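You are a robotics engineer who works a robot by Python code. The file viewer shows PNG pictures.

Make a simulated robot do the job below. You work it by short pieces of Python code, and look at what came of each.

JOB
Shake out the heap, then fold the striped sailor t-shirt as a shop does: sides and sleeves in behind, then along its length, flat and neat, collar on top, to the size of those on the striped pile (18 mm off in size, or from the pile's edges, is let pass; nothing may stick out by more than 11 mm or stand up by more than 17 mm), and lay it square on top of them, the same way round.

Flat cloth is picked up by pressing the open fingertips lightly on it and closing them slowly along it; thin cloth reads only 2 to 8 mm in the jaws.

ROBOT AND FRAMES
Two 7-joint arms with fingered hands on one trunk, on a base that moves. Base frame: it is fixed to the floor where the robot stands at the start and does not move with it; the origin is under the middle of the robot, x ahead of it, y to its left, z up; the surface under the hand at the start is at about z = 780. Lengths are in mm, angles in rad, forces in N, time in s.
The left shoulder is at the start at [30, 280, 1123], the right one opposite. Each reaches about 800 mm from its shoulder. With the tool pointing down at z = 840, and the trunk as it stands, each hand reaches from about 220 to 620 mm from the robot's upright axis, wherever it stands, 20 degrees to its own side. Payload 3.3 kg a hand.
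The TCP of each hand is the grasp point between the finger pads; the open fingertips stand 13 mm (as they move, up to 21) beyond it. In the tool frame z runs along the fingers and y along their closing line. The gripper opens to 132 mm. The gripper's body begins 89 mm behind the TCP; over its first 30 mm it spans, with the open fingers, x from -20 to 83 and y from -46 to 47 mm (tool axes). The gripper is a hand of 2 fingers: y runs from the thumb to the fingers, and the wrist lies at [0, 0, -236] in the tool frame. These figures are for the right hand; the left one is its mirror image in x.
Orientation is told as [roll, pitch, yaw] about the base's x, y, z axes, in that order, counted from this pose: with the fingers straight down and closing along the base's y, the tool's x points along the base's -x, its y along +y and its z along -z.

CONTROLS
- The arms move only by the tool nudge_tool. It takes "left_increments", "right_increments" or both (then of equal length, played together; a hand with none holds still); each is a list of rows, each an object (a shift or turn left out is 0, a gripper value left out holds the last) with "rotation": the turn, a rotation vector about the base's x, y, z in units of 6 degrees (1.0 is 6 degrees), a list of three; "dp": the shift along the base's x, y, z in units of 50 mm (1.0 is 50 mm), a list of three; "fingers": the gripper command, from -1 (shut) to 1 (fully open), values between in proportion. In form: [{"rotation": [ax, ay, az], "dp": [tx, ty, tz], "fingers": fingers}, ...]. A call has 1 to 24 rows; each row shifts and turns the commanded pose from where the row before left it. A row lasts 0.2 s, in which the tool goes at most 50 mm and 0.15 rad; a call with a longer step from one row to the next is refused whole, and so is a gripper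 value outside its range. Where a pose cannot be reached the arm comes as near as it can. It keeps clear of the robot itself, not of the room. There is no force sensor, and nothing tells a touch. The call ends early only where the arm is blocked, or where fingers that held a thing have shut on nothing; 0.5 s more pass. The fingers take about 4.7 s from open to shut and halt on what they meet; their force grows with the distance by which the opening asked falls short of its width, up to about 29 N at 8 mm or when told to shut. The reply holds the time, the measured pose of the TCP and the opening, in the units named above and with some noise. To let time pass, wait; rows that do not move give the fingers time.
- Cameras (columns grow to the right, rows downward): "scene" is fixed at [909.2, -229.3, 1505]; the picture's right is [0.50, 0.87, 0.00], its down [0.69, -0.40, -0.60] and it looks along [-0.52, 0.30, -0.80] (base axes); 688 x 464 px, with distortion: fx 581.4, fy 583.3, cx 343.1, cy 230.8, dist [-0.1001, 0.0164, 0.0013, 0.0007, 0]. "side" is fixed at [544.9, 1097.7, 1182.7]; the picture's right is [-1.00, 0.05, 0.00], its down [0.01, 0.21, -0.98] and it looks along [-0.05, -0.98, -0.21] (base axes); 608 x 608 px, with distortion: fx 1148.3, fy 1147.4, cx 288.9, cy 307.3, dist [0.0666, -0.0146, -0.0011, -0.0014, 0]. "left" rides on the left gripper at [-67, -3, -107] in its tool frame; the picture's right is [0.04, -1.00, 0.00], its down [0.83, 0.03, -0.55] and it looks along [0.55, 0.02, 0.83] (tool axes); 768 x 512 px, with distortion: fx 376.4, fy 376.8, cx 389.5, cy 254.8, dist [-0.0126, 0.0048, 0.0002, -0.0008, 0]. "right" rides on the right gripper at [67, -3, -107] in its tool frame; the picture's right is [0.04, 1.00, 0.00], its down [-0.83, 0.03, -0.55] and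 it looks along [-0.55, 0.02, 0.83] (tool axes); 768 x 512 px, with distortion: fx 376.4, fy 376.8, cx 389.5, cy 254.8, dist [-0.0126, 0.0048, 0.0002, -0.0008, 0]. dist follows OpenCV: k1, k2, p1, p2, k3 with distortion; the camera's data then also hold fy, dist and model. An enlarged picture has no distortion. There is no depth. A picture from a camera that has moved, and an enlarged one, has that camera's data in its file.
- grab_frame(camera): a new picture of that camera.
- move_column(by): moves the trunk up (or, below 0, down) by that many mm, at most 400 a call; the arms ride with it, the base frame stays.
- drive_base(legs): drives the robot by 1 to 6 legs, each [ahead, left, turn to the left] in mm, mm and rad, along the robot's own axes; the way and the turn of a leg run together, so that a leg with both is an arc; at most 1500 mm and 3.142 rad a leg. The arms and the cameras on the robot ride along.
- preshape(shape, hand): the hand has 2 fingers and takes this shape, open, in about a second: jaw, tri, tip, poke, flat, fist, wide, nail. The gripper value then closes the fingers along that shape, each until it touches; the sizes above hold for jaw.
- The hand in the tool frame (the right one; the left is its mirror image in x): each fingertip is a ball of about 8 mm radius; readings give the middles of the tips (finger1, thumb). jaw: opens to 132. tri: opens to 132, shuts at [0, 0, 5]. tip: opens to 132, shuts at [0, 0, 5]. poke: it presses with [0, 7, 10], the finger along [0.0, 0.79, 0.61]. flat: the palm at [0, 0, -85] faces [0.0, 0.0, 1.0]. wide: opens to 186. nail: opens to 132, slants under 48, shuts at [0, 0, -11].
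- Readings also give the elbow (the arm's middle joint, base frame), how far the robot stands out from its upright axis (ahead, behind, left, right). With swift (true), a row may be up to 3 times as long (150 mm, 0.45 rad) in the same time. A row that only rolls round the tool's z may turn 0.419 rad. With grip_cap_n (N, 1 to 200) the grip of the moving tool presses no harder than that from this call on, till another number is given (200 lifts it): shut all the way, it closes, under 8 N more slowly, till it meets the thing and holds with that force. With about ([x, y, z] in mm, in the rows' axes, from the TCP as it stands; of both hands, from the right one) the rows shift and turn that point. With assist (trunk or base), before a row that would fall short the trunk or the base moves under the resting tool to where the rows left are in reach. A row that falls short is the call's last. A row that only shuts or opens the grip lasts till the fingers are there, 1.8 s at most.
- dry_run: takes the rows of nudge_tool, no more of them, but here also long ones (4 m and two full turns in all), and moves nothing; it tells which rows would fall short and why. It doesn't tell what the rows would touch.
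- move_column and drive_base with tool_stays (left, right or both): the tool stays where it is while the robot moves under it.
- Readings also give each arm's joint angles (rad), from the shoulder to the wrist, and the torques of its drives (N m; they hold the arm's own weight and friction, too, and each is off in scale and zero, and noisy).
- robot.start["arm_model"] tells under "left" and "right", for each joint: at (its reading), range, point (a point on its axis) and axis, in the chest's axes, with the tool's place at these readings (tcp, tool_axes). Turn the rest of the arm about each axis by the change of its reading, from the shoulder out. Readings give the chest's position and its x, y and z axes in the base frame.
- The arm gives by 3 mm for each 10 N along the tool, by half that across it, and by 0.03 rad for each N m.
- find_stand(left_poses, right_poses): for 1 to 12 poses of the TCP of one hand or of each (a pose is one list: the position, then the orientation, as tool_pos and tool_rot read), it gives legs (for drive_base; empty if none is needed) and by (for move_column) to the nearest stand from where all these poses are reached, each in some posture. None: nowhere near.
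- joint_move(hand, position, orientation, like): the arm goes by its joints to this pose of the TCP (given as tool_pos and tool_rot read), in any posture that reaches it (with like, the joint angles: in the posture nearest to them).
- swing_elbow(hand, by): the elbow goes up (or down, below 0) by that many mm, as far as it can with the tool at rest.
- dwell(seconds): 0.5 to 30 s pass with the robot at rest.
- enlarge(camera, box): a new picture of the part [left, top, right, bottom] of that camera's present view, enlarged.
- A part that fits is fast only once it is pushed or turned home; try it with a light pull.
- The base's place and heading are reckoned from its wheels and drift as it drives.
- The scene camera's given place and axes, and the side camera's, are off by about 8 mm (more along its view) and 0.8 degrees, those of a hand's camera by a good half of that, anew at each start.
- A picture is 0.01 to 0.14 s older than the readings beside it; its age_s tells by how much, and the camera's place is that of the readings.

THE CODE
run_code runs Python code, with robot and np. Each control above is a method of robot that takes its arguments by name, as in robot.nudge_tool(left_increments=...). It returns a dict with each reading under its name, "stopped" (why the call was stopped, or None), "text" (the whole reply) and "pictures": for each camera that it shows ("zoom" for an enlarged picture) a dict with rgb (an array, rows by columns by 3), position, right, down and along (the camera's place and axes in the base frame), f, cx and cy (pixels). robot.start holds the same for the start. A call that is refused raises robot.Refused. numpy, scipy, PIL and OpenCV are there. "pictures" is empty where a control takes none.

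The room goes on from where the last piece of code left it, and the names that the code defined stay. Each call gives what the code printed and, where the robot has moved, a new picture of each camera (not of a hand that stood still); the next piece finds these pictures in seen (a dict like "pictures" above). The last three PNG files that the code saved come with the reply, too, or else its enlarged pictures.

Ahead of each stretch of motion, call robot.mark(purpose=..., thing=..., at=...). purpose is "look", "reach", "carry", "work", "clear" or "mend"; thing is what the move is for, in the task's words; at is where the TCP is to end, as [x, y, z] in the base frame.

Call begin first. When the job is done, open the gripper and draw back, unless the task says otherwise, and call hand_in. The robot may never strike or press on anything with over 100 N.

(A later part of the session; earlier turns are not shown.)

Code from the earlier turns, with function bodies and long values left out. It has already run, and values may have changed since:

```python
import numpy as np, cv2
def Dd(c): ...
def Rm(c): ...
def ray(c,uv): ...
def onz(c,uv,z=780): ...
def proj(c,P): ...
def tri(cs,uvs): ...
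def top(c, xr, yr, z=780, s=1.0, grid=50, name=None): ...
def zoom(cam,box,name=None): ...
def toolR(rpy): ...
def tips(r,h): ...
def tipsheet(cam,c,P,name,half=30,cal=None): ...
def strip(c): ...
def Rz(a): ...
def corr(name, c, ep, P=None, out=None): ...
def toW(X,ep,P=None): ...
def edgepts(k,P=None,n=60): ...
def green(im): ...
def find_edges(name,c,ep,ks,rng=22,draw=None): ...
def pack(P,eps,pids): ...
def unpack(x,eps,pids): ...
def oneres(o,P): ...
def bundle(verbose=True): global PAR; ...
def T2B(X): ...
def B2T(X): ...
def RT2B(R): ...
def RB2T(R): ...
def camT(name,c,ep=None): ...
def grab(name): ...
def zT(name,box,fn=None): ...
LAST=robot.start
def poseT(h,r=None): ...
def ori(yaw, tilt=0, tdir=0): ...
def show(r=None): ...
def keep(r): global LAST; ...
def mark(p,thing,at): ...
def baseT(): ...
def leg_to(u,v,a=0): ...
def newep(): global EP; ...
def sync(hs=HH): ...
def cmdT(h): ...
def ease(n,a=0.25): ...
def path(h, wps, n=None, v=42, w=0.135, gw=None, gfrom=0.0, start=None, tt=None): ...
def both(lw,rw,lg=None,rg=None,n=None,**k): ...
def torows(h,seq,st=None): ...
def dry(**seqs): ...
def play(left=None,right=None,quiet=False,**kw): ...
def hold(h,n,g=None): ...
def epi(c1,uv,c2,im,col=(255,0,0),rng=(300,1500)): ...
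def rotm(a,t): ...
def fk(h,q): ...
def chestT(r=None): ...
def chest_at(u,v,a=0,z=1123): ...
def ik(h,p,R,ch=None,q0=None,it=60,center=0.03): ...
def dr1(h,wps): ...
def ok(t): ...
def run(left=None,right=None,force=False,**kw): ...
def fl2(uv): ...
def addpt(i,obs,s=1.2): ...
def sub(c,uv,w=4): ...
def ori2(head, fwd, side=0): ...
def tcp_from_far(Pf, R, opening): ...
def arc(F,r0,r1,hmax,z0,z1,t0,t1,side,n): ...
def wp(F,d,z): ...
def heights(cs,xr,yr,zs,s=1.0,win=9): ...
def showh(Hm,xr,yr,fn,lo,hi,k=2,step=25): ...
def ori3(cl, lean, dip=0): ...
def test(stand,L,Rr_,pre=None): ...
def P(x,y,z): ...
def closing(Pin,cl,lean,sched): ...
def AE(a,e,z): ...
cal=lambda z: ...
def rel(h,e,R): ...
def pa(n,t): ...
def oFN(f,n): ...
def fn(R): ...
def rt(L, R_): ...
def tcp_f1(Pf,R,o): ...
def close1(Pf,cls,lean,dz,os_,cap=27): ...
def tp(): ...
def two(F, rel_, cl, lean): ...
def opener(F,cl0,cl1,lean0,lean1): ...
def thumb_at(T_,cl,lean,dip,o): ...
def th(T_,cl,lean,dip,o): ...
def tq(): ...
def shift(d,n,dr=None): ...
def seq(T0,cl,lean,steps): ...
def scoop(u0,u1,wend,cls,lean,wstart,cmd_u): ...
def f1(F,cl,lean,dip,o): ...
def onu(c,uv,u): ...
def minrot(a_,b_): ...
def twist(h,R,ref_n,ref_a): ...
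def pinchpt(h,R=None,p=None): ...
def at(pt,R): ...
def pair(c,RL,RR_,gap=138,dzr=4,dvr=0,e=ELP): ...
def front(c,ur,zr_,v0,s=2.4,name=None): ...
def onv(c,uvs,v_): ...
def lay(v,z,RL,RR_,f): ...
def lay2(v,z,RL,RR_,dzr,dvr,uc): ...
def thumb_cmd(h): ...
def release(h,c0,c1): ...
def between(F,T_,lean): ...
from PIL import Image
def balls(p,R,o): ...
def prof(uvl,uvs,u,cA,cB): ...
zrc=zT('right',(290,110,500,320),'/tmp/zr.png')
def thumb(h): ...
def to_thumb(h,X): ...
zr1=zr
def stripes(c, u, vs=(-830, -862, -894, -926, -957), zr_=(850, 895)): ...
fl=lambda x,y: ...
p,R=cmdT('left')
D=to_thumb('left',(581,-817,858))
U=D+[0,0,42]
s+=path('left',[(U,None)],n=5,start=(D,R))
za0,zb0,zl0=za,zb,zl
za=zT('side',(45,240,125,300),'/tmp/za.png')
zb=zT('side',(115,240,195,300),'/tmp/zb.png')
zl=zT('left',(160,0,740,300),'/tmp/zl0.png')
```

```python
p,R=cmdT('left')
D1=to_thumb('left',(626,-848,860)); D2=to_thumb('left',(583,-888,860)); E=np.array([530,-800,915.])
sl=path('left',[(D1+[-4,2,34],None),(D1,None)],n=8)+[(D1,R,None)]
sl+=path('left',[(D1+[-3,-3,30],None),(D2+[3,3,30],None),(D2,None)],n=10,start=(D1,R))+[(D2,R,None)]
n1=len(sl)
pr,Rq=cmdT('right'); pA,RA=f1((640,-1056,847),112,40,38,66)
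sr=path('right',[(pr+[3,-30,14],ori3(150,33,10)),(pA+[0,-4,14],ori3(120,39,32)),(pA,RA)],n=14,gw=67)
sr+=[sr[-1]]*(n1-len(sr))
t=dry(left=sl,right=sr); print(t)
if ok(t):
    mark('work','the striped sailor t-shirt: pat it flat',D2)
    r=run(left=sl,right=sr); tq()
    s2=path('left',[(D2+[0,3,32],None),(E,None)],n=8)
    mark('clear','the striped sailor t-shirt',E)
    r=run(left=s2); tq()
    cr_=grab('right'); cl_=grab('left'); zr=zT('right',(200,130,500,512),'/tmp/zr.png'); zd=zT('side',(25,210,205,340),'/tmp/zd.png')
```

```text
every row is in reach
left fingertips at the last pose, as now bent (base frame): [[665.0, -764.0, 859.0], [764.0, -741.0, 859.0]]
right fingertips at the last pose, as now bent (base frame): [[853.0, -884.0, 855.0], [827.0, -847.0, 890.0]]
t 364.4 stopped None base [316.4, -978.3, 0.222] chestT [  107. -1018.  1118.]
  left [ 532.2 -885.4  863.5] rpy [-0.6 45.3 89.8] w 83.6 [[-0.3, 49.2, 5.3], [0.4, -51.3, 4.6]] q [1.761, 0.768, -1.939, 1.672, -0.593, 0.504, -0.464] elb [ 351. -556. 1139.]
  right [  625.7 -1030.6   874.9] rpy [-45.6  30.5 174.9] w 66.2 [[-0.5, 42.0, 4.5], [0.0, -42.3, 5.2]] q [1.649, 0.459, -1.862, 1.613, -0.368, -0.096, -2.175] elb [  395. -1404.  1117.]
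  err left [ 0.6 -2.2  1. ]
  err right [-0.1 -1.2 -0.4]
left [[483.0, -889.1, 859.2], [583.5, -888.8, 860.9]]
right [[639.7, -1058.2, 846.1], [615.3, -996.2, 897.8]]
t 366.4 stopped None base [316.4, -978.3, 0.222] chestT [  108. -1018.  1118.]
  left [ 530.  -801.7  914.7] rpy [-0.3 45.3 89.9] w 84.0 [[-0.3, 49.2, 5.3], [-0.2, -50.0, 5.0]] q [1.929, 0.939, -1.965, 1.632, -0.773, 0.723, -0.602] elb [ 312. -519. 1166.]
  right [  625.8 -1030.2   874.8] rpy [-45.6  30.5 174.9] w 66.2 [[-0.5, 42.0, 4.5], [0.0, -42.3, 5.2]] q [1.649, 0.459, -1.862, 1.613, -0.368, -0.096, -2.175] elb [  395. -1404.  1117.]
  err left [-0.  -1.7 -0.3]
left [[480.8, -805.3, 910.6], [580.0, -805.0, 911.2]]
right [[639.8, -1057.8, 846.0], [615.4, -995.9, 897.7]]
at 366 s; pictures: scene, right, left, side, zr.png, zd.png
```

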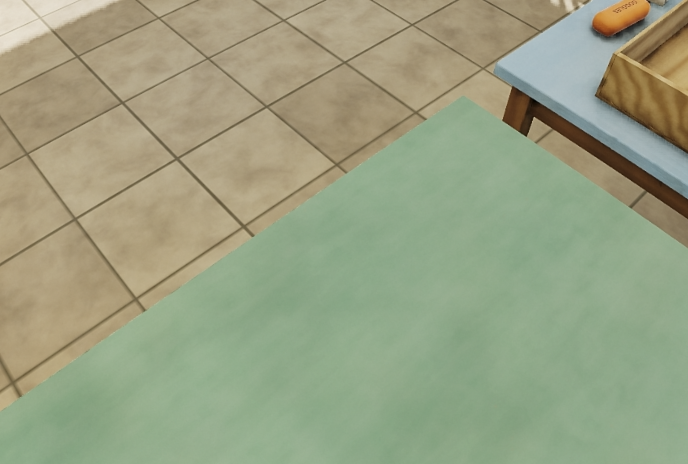

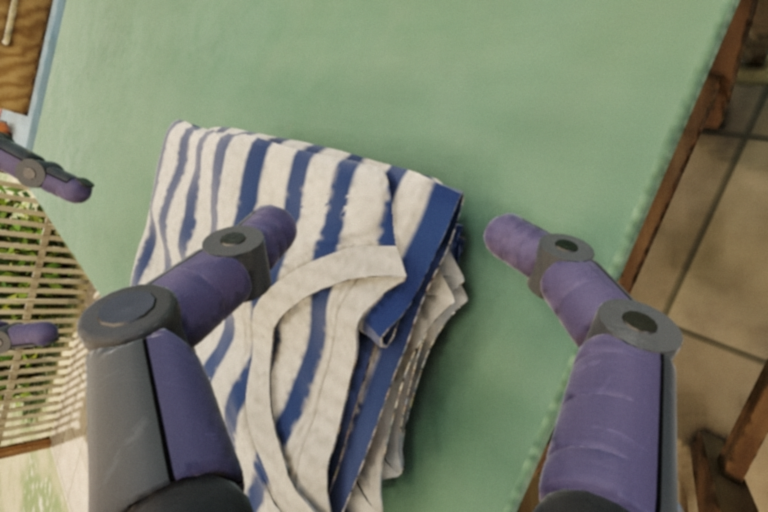

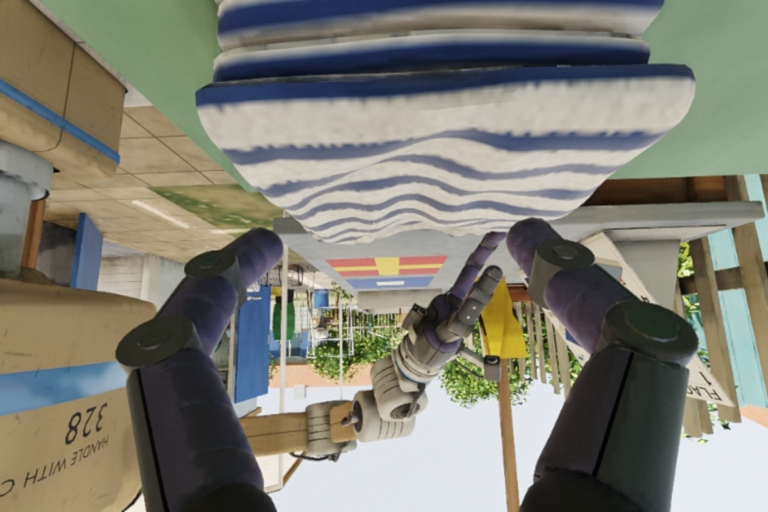

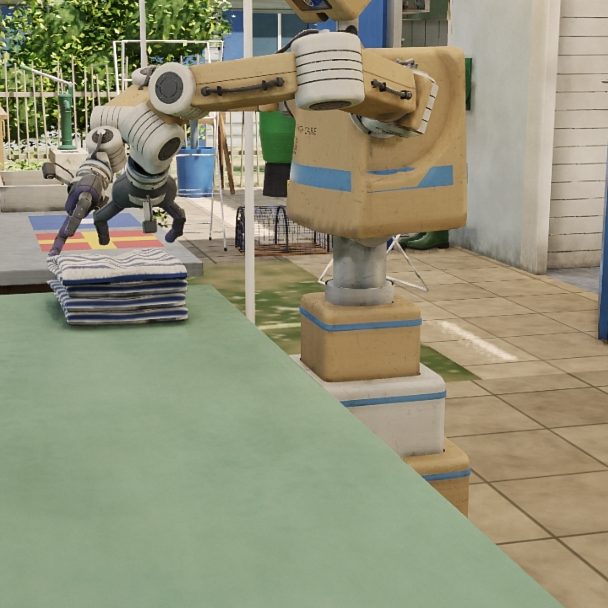

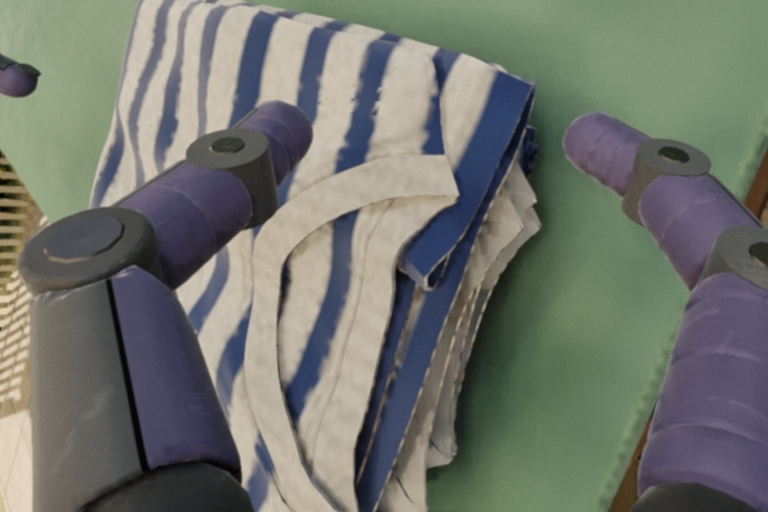

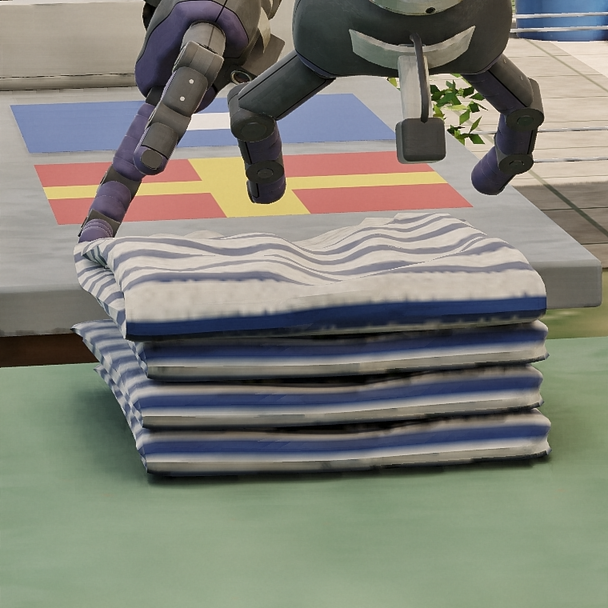

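```python
zq=zT('right',(390,170,500,320),'/tmp/zq.png'); zw=zT('right',(300,330,450,512),'/tmp/zw.png')
print(np.round(zq['position'],1), np.round(zr1['position'],1), np.round(zrc['position'],1))
```

```text
[  635.4 -1108.5   975.1] [  642.4 -1101.5   955.6] [  602.9 -1105.4   983.7]
at 366 s; pictures: zq.png, zw.png
```

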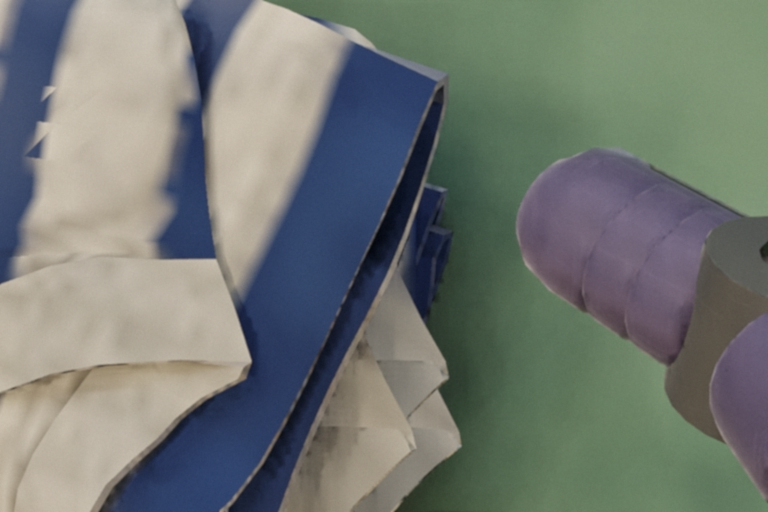

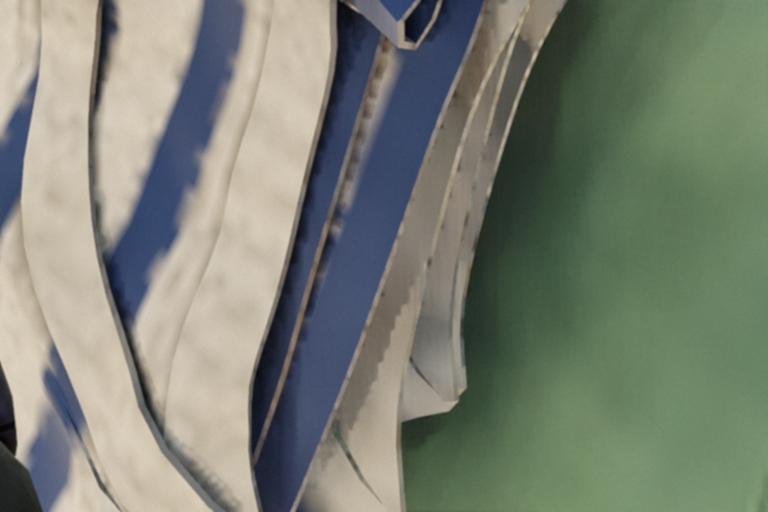

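```python
for n,q,zs,o in (('sled tip',(413,448),(828,832,836),(435,425)),('2nd tip',(447,377),(808,812,816),(457,376)),('3rd tip',(460,447),(788,792,796),(468,412)),('2nd hem',(445,190),(800,804,808),(463,260)),('3rd hem',(452,232),(781,785,789),(466,290)),('sled shoulder',(372,45),(828,832,836),(421,168))):
    print('%-14s'%n,[onz(zq,[q],z)[0].round(1).tolist() for z in zs]); pa('    tri',tri([zq,zr1],[q,o]))
pa('my hem corner',tri([zq,zr1],[(447,78),(458,203)]))
print('my tip',onz(zq,[(249,368)],852).round(1),'hem line',onz(zq,[(445,100),(400,260),(330,395),(283,508)],842).round(1).tolist(),onz(zw,[(485,3),(400,240),(295,508)],841).round(1).tolist())
print('sled back neck',onz(zw,[(520,20),(455,170),(405,380)],830).round(1).tolist())
```

```text
sled tip       [[606.1, -1039.0, 828.0], [606.9, -1040.9, 832.0], [607.7, -1042.8, 836.0]]
    tri                [  605.1 -1036.8   822.9] a -1085.3 e 512.5 [0.2 0.2]
2nd tip        [[613.5, -1030.6, 808.0], [614.0, -1032.4, 812.0], [614.5, -1034.3, 816.0]]
    tri                [  613.5 -1030.3   807.6] a -1079.5 e 521.4 [0.1 0.1]
3rd tip        [[601.6, -1027.5, 788.0], [602.3, -1029.3, 792.0], [603.1, -1031.0, 796.0]]
    tri                [  598.9 -1021.    773. ] a -1069.0 e 507.7 [0. 0.]
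2nd hem        [[638.4, -1015.6, 800.0], [638.3, -1017.7, 804.0], [638.2, -1019.9, 808.0]]
    tri                [  638.5 -1009.3   787.7] a -1060.8 e 548.2 [0.2 0.2]
3rd hem        [[632.5, -1009.5, 781.0], [632.6, -1011.5, 785.0], [632.6, -1013.6, 789.0]]
    tri                [  632.8 -1024.    808.4] a -1074.9 e 541.2 [0.4 0.4]
sled shoulder  [[653.0, -1012.6, 828.0], [652.5, -1015.2, 832.0], [652.0, -1017.8, 836.0]]
    tri                [ 657.6 -987.9  790.3] a -1041.1 e 569.0 [0.1 0.1]
my hem corner          [  648.9 -1037.6   849.2] a -1089.9 e 556.0 [0.5 0.5]
my tip [[  610.8 -1027.5   852. ]] hem line [[647.4, -1033.8, 842.0], [628.3, -1035.6, 842.0], [610.2, -1033.1, 842.0], [595.1, -1032.5, 842.0]] [[589.3, -1032.0, 841.0], [549.4, -1032.5, 841.0], [500.2, -1031.6, 841.0]]
sled back neck [[586.1, -1032.7, 830.0], [558.6, -1031.3, 830.0], [523.2, -1036.2, 830.0]]
at 366 s; pictures: none, as the robot has not moved
```

```python
def fing(h): return B2T(tips(LAST,h)[0])
def to_f(h,X): return cmdT(h)[0]+np.array(X,float)-fing(h)
p,R=cmdT('right'); A=to_f('right',(641,-1037.5,847.5)); B=to_f('right',(636,-1060,846)); C=to_f('right',(560,-1064,831)); D=to_f('right',(552,-1054,829.5))
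s=path('right',[(A,None)],n=6)+[(A,R,None)]
mark('work','the striped sailor t-shirt: nudge the hem corner in',A)
r=run(right=s); tq(); zq1=zT('right',(380,150,530,320),'/tmp/zq.png')
s=path('right',[(B,None),(C,None),(D,None)],n=10)
mark('mend','the striped pile: push its top shirt back in place',D)
r=run(right=s); tq(); print(r['right_joint torques'])
cr_=grab('right'); zr=zT('right',(330,40,600,400),'/tmp/zr.png'); zl1=zT('left',(160,0,740,300),'/tmp/zl0.png')
```

```text
t 368.3 stopped None base [316.4, -978.3, 0.222] chestT [  108. -1018.  1118.]
  left [ 529.9 -802.2  914.7] rpy [-0.2 45.2 89.9] w 84.0 [[-0.3, 49.2, 5.3], [-0.2, -50.0, 5.0]] q [1.929, 0.937, -1.965, 1.632, -0.773, 0.721, -0.6] elb [ 312. -520. 1166.]
  right [  627.3 -1010.9   876.1] rpy [-45.6  30.5 174.9] w 66.6 [[-0.5, 42.0, 4.5], [0.0, -42.3, 5.2]] q [1.646, 0.401, -1.852, 1.576, -0.38, -0.11, -2.155] elb [  401. -1388.  1117.]
  err right [ 0.3 -1.7 -0.7]
left [[480.8, -805.8, 910.6], [579.9, -805.5, 911.1]]
right [[641.3, -1038.4, 847.3], [616.9, -976.5, 899.0]]
t 370.6 stopped None base [316.4, -978.3, 0.222] chestT [  107. -1018.  1118.]
  left [ 529.9 -802.2  914.6] rpy [-0.2 45.2 89.9] w 84.0 [[-0.3, 49.2, 5.3], [-0.2, -50.0, 5.0]] q [1.929, 0.935, -1.965, 1.63, -0.773, 0.723, -0.6] elb [ 312. -520. 1166.]
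  right [  538.1 -1027.4   858.6] rpy [-45.6  30.5 174.9] w 66.2 [[-0.5, 42.0, 4.5], [0.0, -42.3, 5.2]] q [1.621, 0.552, -1.904, 1.99, -0.339, -0.398, -2.129] elb [  384. -1430.  1108.]
  err right [ 0.1 -1.8 -0.2]
left [[480.8, -805.8, 910.5], [579.9, -805.5, 911.0]]
right [[552.1, -1055.0, 829.8], [527.7, -993.1, 881.5]]
[12.39, 0.02, 6.45, 0.45, 1.23, -0.14, -0.01]
at 371 s; pictures: scene, right, side, zq.png, zr.png, zl0.png
```

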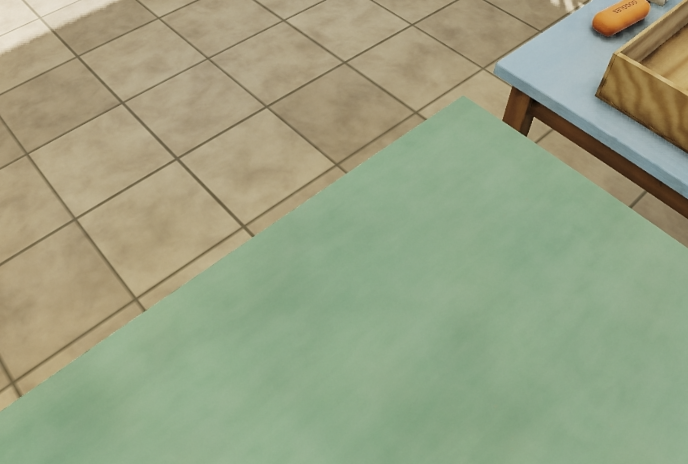

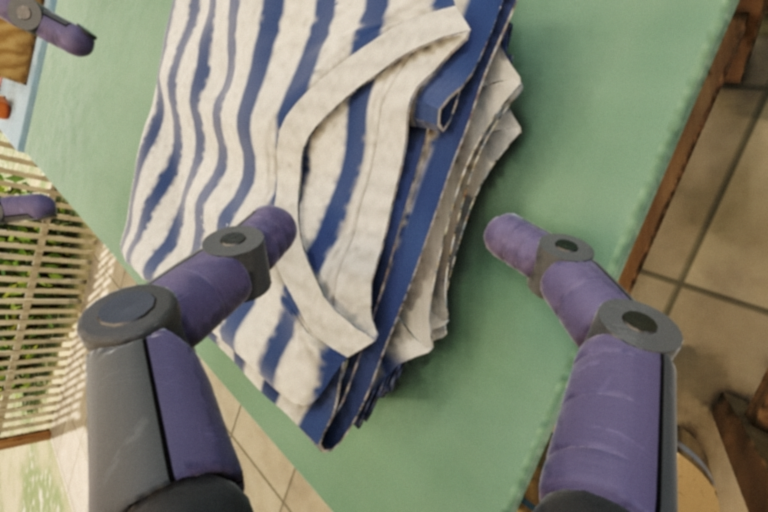

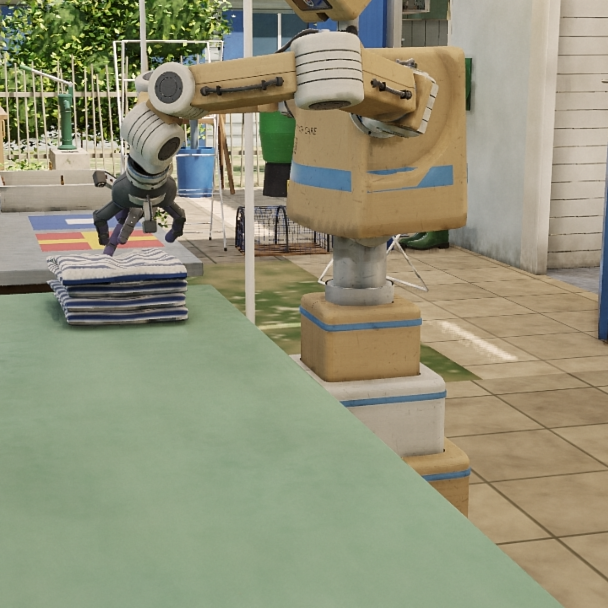

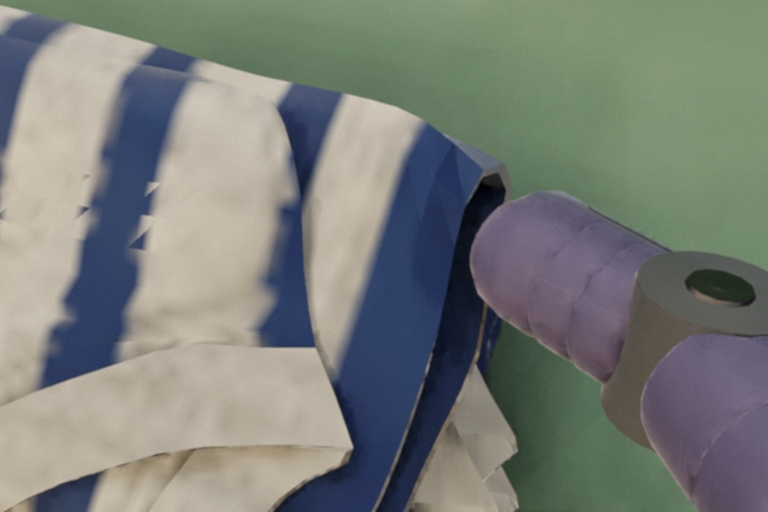

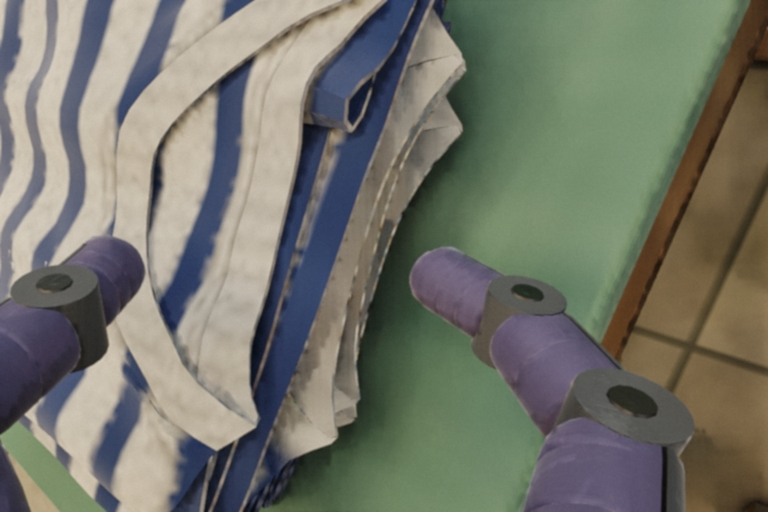

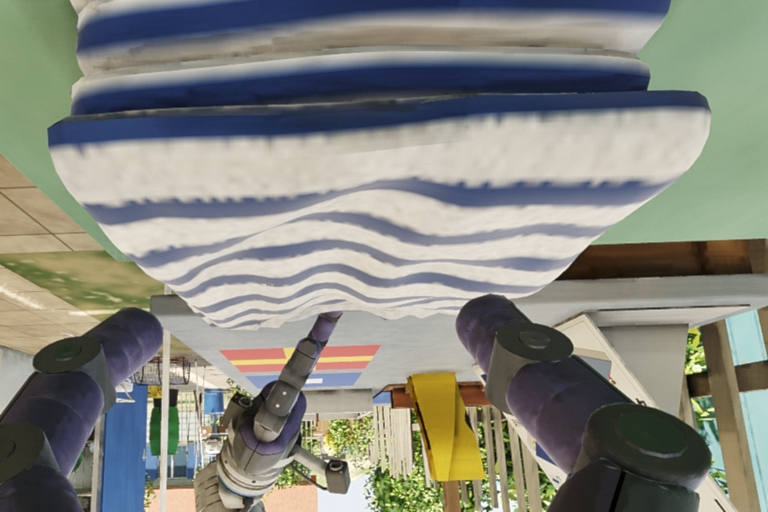

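```python
crA=cr_; zrA=zr
pa('my far tip',tri([crA,zq],[(469,31),(249,368)]))
pa('sled far tip',tri([zrA,zq],[(460,56),(413,448)])); pa('3rd far tip',tri([zrA,zq],[(462,130),(460,447)]))
print('my near tip',onz(zrA,[(257,423)],855).round(1),'near hem corner',onz(crA,[(325,450)],845).round(1),'near shoulder',onz(crA,[(300,407),(283,398)],857).round(1).tolist(),'sled near tip',onz(zrA,[(337,437)],831).round(1))
A=to_f('right',(552,-1041,829.5))
r=run(right=path('right',[(A,None)],n=6)); tq(); print(r['right_joint torques'])
zl2=zT('left',(160,0,740,300),'/tmp/zl0.png'); zr=zT('right',(330,40,600,400),'/tmp/zr.png')
Image.fromarray(np.stack([zl1['rgb'].mean(2),zl2['rgb'].mean(2),zl2['rgb'].mean(2)],2).astype(np.uint8)).save('/tmp/d.png')
```

```text
my far tip             [  610.7 -1026.8   852.3] a -1075.8 e 518.9 [0.7 0.7]
sled far tip           [  606.3 -1038.7   829.7] a -1087.3 e 513.5 [1. 1.]
3rd far tip            [  601.4 -1026.5   787.3] a -1074.7 e 509.7 [0.7 0.7]
my near tip [[  503.4 -1034.3   855. ]] near hem corner [[  446.5 -1022.4   845. ]] near shoulder [[462.8, -1012.8, 857.0], [460.2, -1002.4, 857.0]] sled near tip [[  502.5 -1044.    831. ]]
t 372.1 stopped None base [316.4, -978.3, 0.222] chestT [  107. -1018.  1118.]
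  left [ 529.9 -802.4  914.7] rpy [-0.2 45.2 89.9] w 84.0 [[-0.3, 49.2, 5.3], [-0.2, -50.0, 5.0]] q [1.929, 0.935, -1.965, 1.63, -0.773, 0.723, -0.6] elb [ 312. -520. 1166.]
  right [  538.3 -1014.5   858.1] rpy [-45.5  30.5 174.9] w 67.3 [[-0.1, 42.5, 5.2], [0.0, -42.3, 5.2]] q [1.616, 0.506, -1.894, 1.97, -0.349, -0.417, -2.108] elb [  389. -1417.  1107.]
  err right [ 0.4 -2.8 -0.4]
left [[480.7, -806.0, 910.6], [579.9, -805.7, 911.1]]
right [[553.0, -1042.1, 828.8], [527.9, -980.1, 881.0]]
[12.03, -0.7, 6.51, 0.95, 1.51, 0.02, -0.01]
at 372 s; pictures: scene, right, side, zl0.png, zr.png, d.png
```

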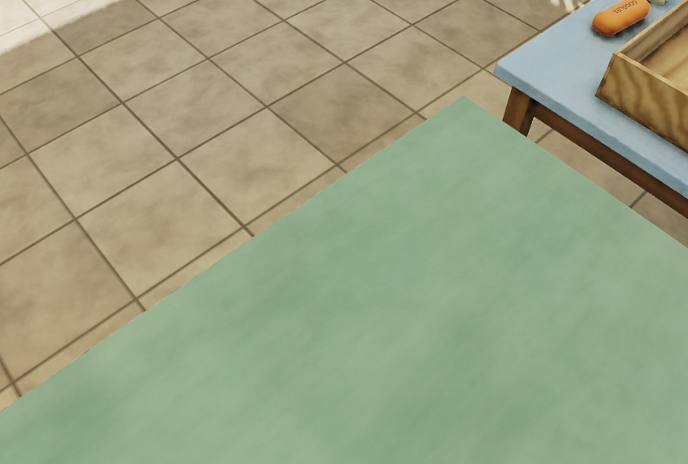

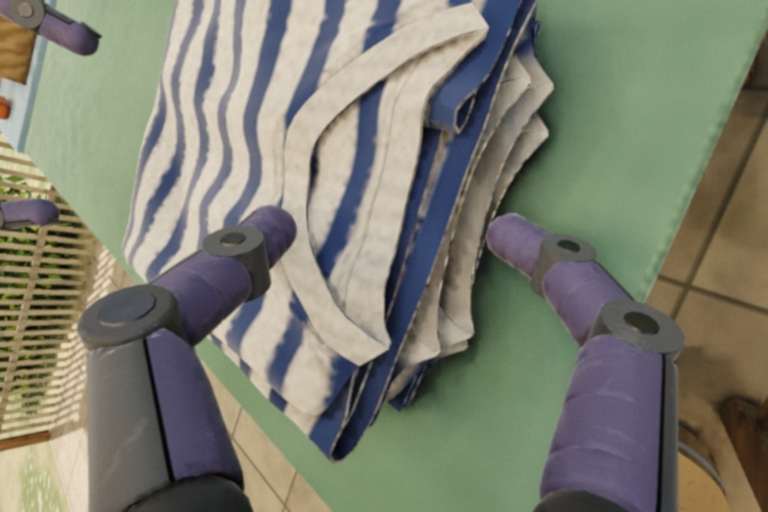

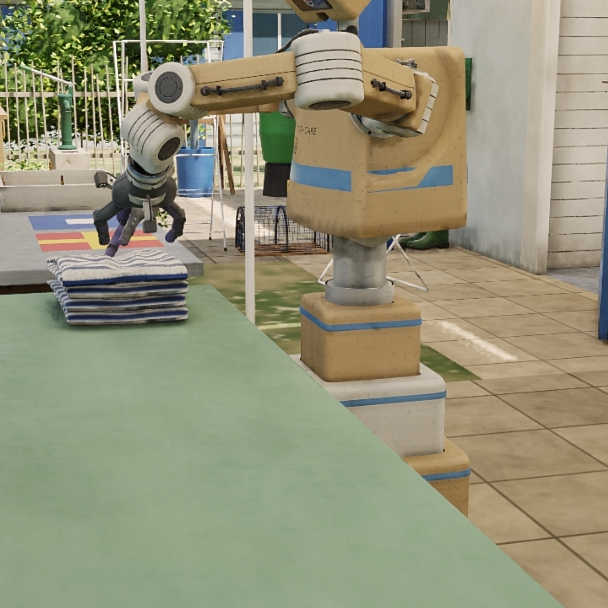

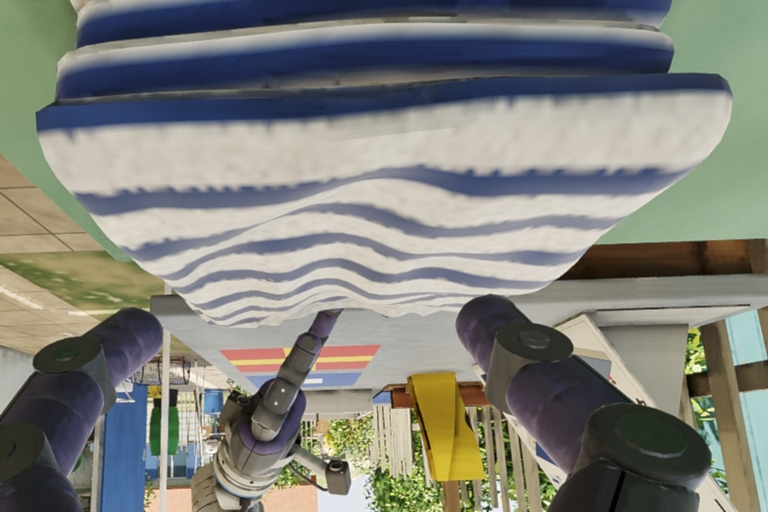

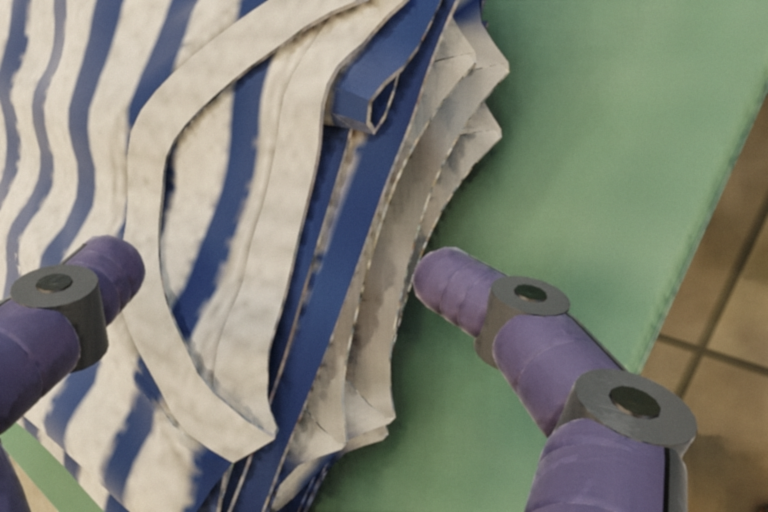

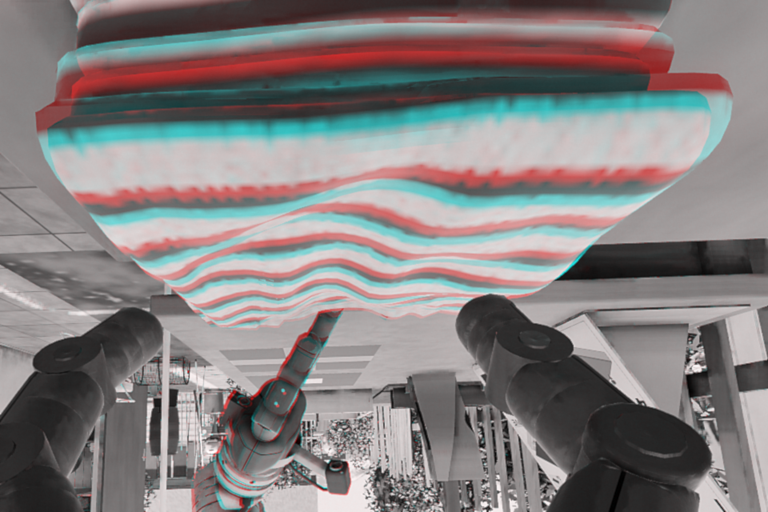

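```python
print('sled far',onu(zl1,(649,72),638).round(1),'->',onu(zl2,(673,48),638).round(1))
print('2nd far',onu(zl1,(671,2),642).round(1))
print('mine far',onu(zl1,(709,108),646).round(1),'->',onu(zl2,(732,92),646).round(1))
za=zT('side',(45,240,125,300),'/tmp/za.png'); zb=zT('side',(115,240,195,300),'/tmp/zb.png')
print('sled far tip',onz(zr,[(474,57)],829.7).round(1),'2nd',onz(zr,[(508,68)],809).round(1),'3rd',onz(zr,[(500,135)],787.3).round(1))
print('near: sled',onz(zr,[(344,446)],829.7).round(1),'2nd',onz(zr,[(395,420)],809).round(1),'3rd',onz(zr,[(387,436)],787.3).round(1))
```

```text
sled far [ 638.  -807.7  831.7] -> [ 638.  -797.5  832.7]
2nd far [ 642.  -799.4  814.5]
mine far [ 646.  -798.9  851.4] -> [ 646.  -791.3  852.6]
sled far tip [[  606.3 -1028.6   829.7]] 2nd [[  613.2 -1029.3   809. ]] 3rd [[  601.6 -1025.8   787.3]]
near: sled [[  501.  -1033.4   829.7]] 2nd [[  508.7 -1036.1   809. ]] 3rd [[  496.8 -1027.4   787.3]]
at 372 s; pictures: za.png, zb.png
```

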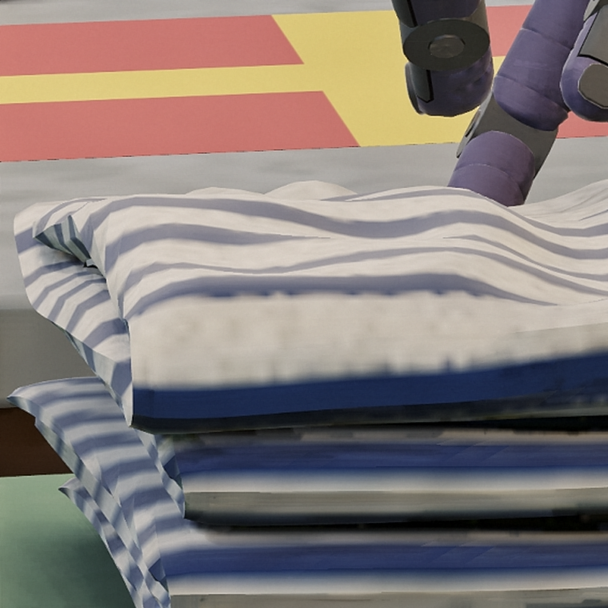

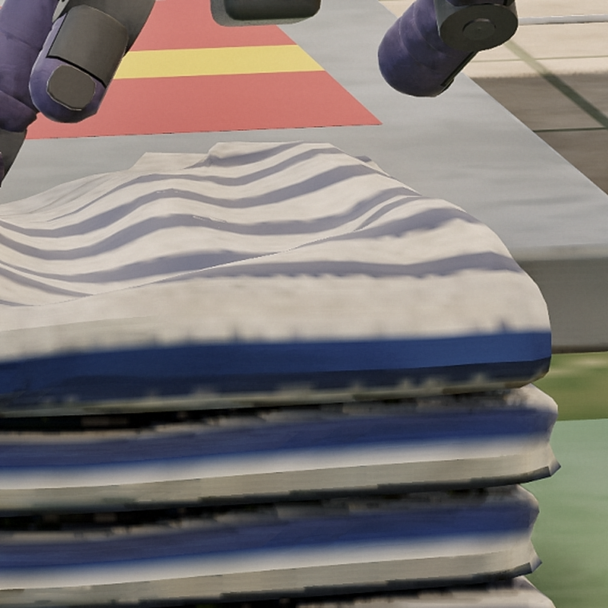

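```python
crB=grab('right'); zB=zT('right',(270,330,480,490),'/tmp/zB.png'); clB=grab('left')
p,R=cmdT('right'); cam0=np.array(crB['position']); 
cor=np.array([[452,-1024,846],[650,-1026,846],[646,-790,852],[456,-788,852]],float)
for d in ((-60,-10,130),(-100,0,150),(-90,30,160),(-110,30,170)):
    print(d,proj(crB,cor-np.array(d)).round(0).tolist())
    s=path('right',[(p+[0,-18,3],None),(p+[d[0]*0.2,-28,55],None),(p+d,None)]); print('   ',ok(dry(right=s)))
```

```text
(-60, -10, 130) [[506.0, 306.0], [632.0, -3.0], [353.0, 15.0], [291.0, 205.0]]
    True
(-100, 0, 150) [[552.0, 257.0], [680.0, -50.0], [387.0, -15.0], [324.0, 174.0]]
    True
(-90, 30, 160) [[596.0, 289.0], [735.0, -27.0], [413.0, 0.0], [347.0, 193.0]]
    True
(-110, 30, 170) [[611.0, 261.0], [747.0, -50.0], [426.0, -14.0], [360.0, 177.0]]
    True
at 372 s; pictures: scene, side, zB.png
```

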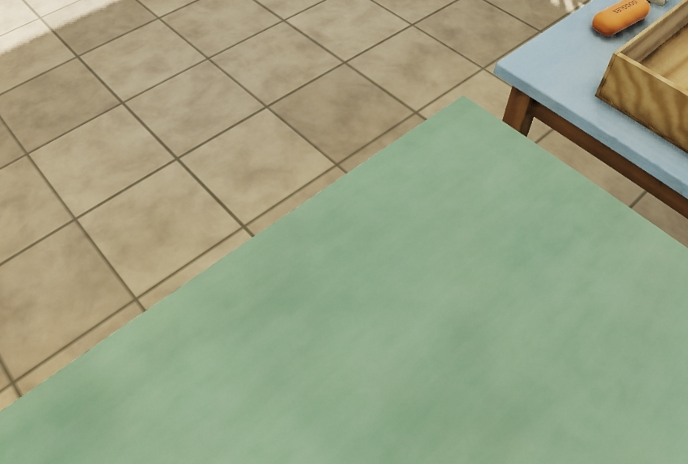

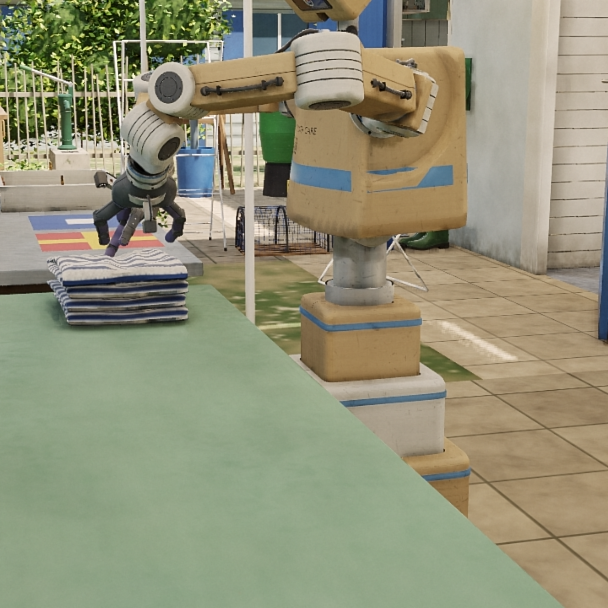

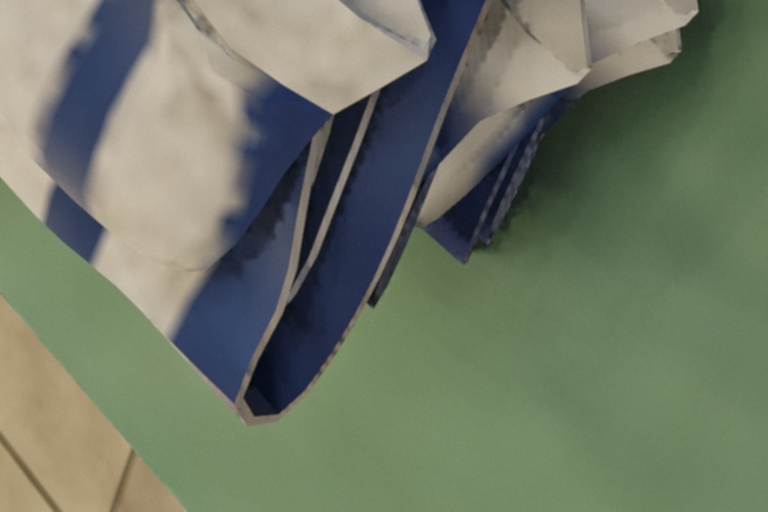

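```python
best=[]
for du in range(-70,1,10):
  for dv in range(-70,11,10):
    for dz in (140,160):
        q=proj(crB,cor-np.array([du,dv,dz])); m=min(q[:,1].min()-10,500-q[:,1].max(),*[ (530-x if y>200 else 99) for x,y in q],*[(x-240 if y>200 else 99) for x,y in q])
        best.append((m,du,dv,dz))
best.sort(reverse=True); print(best[:4])
d=np.array([b_ for b_ in best if b_[1]<=-30][0][1:],float); print(d)
sr=path('right',[(p+[0,-16,3],None),(p+[d[0]*0.2,min(-28,d[1]*0.6),55],None),(p+d,None)],n=12,gw=128,gfrom=0.3)
pl,Rl=cmdT('left'); sl=path('left',[(pl+[-40,55,85],ori3(0,30,0))],n=12,gw=128)
mark('clear','the striped sailor t-shirt on the pile',p+d)
r=run(left=sl,right=sr); tq()
cr_=grab('right'); cl_=grab('left')
q=proj(cr_,cor); box=(max(0,q[:,0].min()-40),max(0,q[:,1].min()-25),min(768,q[:,0].max()+50),min(512,q[:,1].max()+30))
zr=zT('right',box,'/tmp/zr.png'); zd=zT('side',(25,210,205,340),'/tmp/zd.png')
im=top(zr,(420,680),(-1060,-760),z=850,s=3.0,grid=20,name='/tmp/t.png')
```

```text
[(np.float64(51.69403399375801), -20, -30, 160), (np.float64(51.4875106868198), 0, -20, 160), (np.float64(49.24451130992691), -30, -40, 160), (np.float64(49.01690798655295), -10, -30, 160)]
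[-30. -40. 160.]
t 375.0 stopped None base [316.4, -978.3, 0.222] chestT [  107. -1018.  1119.]
  left [ 490.5 -746.9  999.8] rpy [-0.3 30.2 89.9] w 127.6 [[-0.2, 72.2, 5.1], [0.3, -73.2, 4.9]] q [2.354, 0.929, -2.054, 1.724, -1.171, 0.791, -0.618] elb [ 278. -521. 1239.]
  right [  507.9 -1053.7  1018.9] rpy [-45.6  30.5 174.9] w 129.9 [[-0.7, 71.8, 4.7], [0.2, -72.7, 4.5]] q [2.065, 0.675, -1.721, 2.217, -0.684, -0.162, -1.67] elb [  344. -1460.  1220.]
  err left [ 0.5 -1.9 -0.2]
  err right [-0.  -2.1  0.4]
left [[418.3, -749.3, 995.0], [563.7, -749.6, 996.0]]
right [[530.7, -1102.9, 971.5], [488.2, -997.7, 1061.1]]
at 375 s; pictures: scene, right, left, side, zr.png, zd.png, t.png
```

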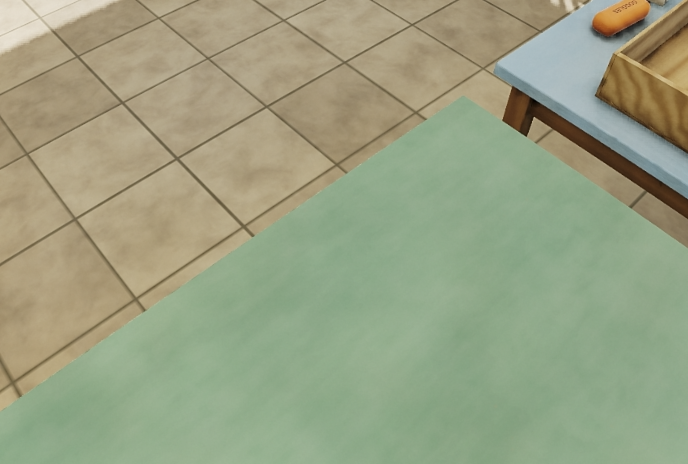

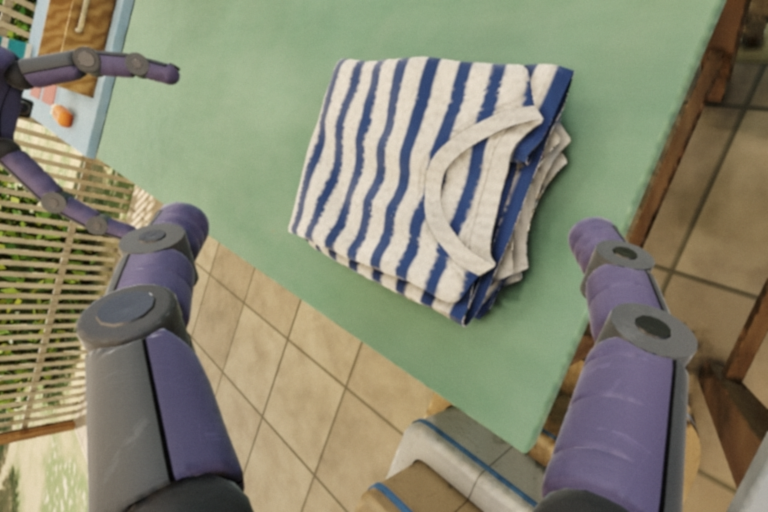

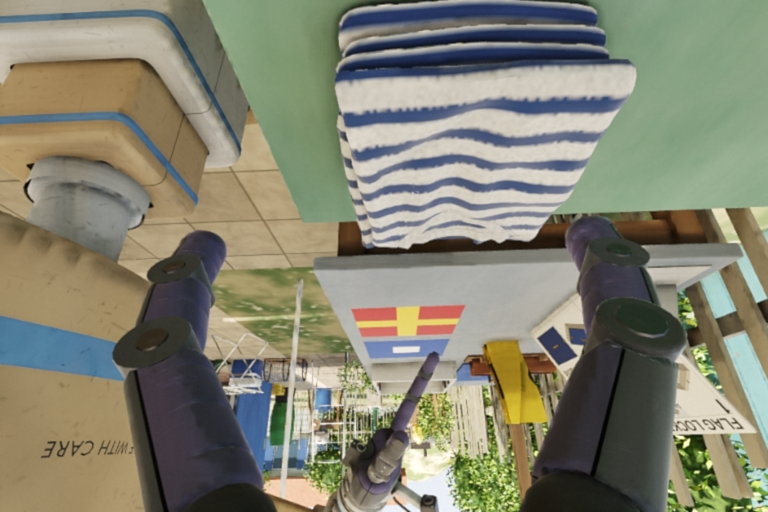

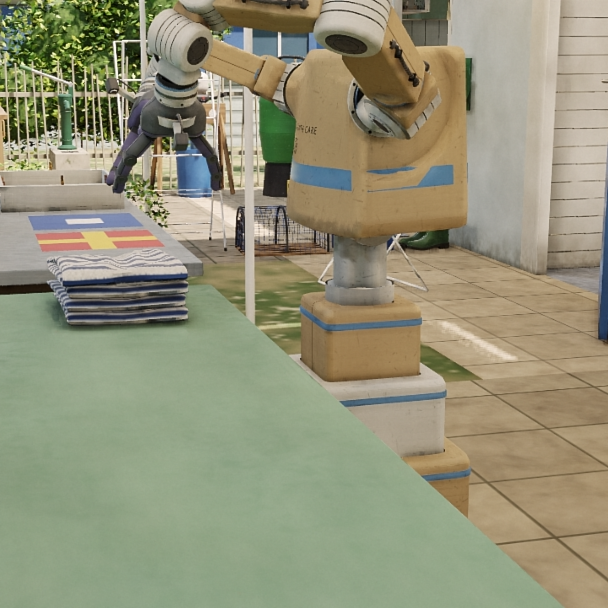

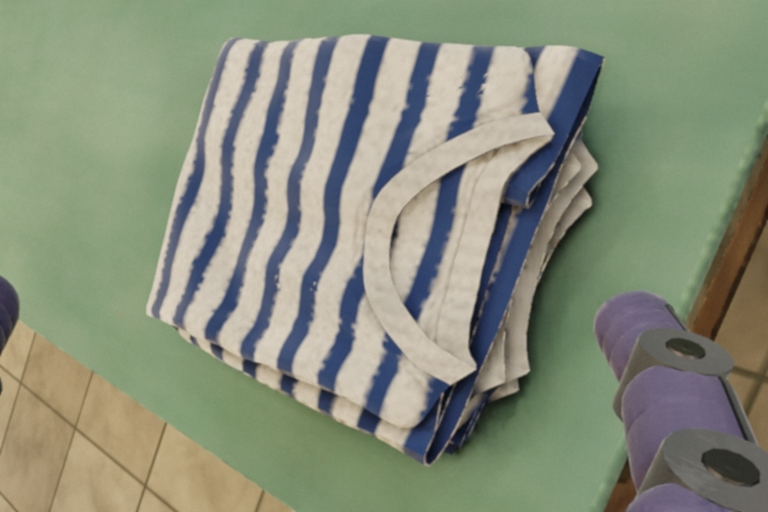

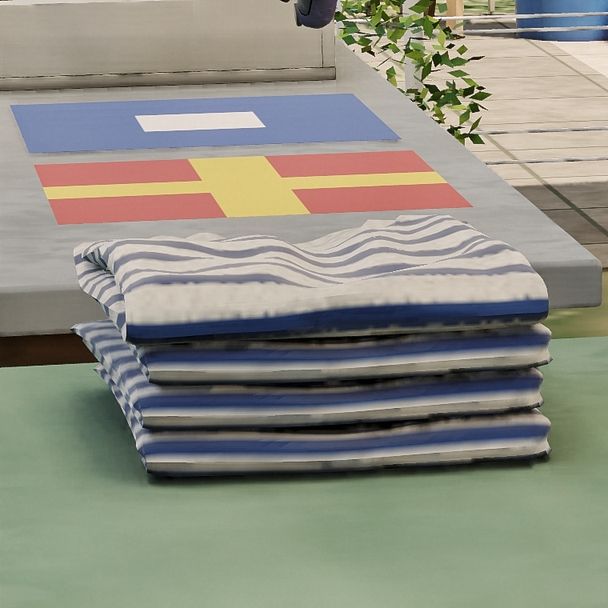

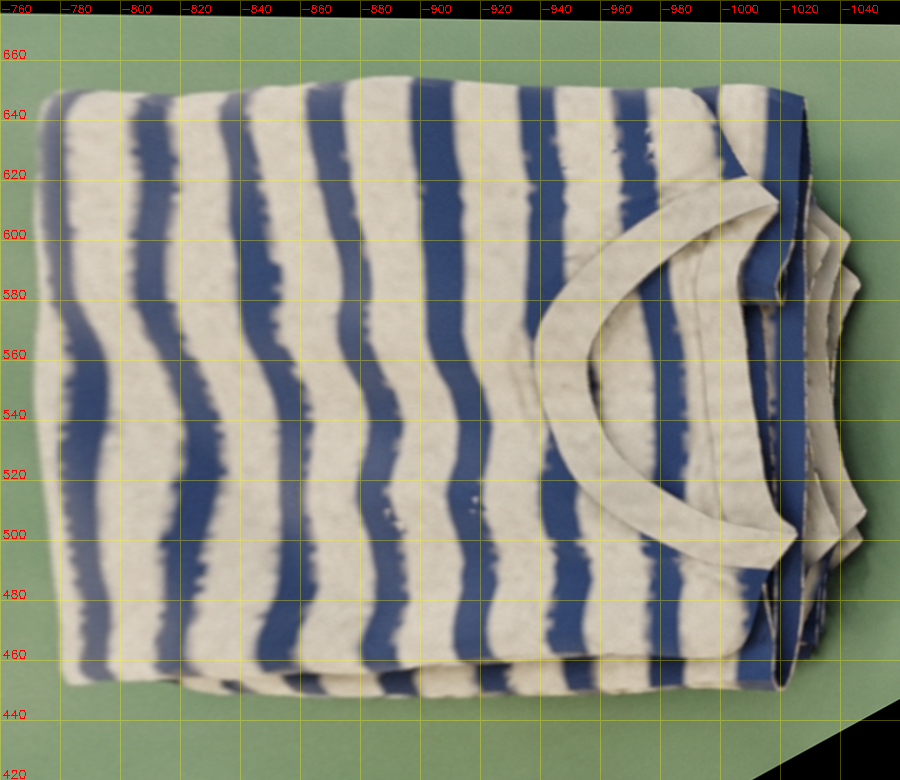

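```python
zl=zT('left',(310,0,660,265),'/tmp/zl.png')
pa('near hem corner',tri([zr,zB],[(426,464),(246,423)]))
pa('near tip',tri([zr,zB],[(475,370),(432,42)]))
print('far hem corner',onz(zr,[(604,57)],848).round(1),'far tip',onz(zr,[(554,134)],852).round(1),'hem mid',onz(zr,[(512,270)],841).round(1))
print('near ledge',onz(zr,[(190,342),(250,376),(330,414)],846).round(1).tolist())
print('far edge',onz(zr,[(360,35),(430,42)],862).round(1).tolist(),onz(zr,[(560,45)],848).round(1).tolist())
za=zT('side',(45,240,125,300)); zb=zT('side',(115,240,195,300))
pa('fold far',tri([cl_,za],[(635,68),(132,388)])); pa('fold near',tri([cl_,zb],[(335,83),(550,331)]))
# heights of the ridges: right camera x side camera along each stripe
for u in (475,495,520,550,580,610,635):
    print(u,'R',[a for a in stripes(zr,u,vs=(-815,-847,-880,-914,-946),zr_=(852,880))],'S',[a for a in stripes(za if u>560 else zb,u,vs=(-815,-847,-880,-914,-946),zr_=(852,880))])
```

```text
near hem corner        [  451.2 -1020.2   851.9] a -1055.3 e 360.6 [0.5 0.5]
near tip               [  501.5 -1024.    847.9] a -1063.5 e 410.4 [0.8 0.8]
far hem corner [[  648.6 -1027.4   848. ]] far tip [[  611.9 -1020.5   852. ]] hem mid [[  550.9 -1020.9   841. ]]
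near ledge [[448.0, -831.3, 846.0], [446.8, -891.9, 846.0], [449.2, -956.1, 846.0]]
far edge [[648.0, -901.0, 862.0], [645.5, -946.7, 862.0]] [[653.2, -1006.0, 848.0]]
fold far               [ 647.1 -792.3  852.2] a -845.5 e 575.6 [0.3 0.3]
fold near              [ 456.  -792.3  854.4] a -828.8 e 385.3 [1.4 1.4]
475 R [[867.4], [873.8], [], [], []] S [[864.0, 874.8], [857.8, 868.0], [861.4], [861.2, 871.2], [862.0]]
495 R [[870.4], [872.0], [873.0], [], []] S [[864.8, 876.0], [859.4, 869.8], [853.8, 863.2, 871.4], [856.8, 863.6, 873.6], [857.4, 867.6]]
520 R [[870.8], [869.0], [872.0], [], []] S [[868.8, 875.2], [862.2, 870.6], [856.2, 865.4], [859.0], [858.4]]
550 R [[870.0], [870.2], [876.4], [], []] S [[870.8, 876.0], [865.0], [], [], []]
580 R [[876.2], [], [], [], [859.2]] S [[865.6], [859.8, 874.2], [854.4, 867.4], [861.8], [855.8]]
610 R [[877.4], [], [855.0], [], []] S [[866.8], [860.6, 876.0], [855.6, 871.0], [859.8, 865.6], [854.2, 860.6]]
635 R [[875.2], [857.6], [861.2], [858.8], [860.0]] S [[867.2], [861.0, 873.4], [854.2, 867.6], [854.0, 861.6, 869.0], [854.8, 863.4]]
at 375 s; pictures: zl.png
```

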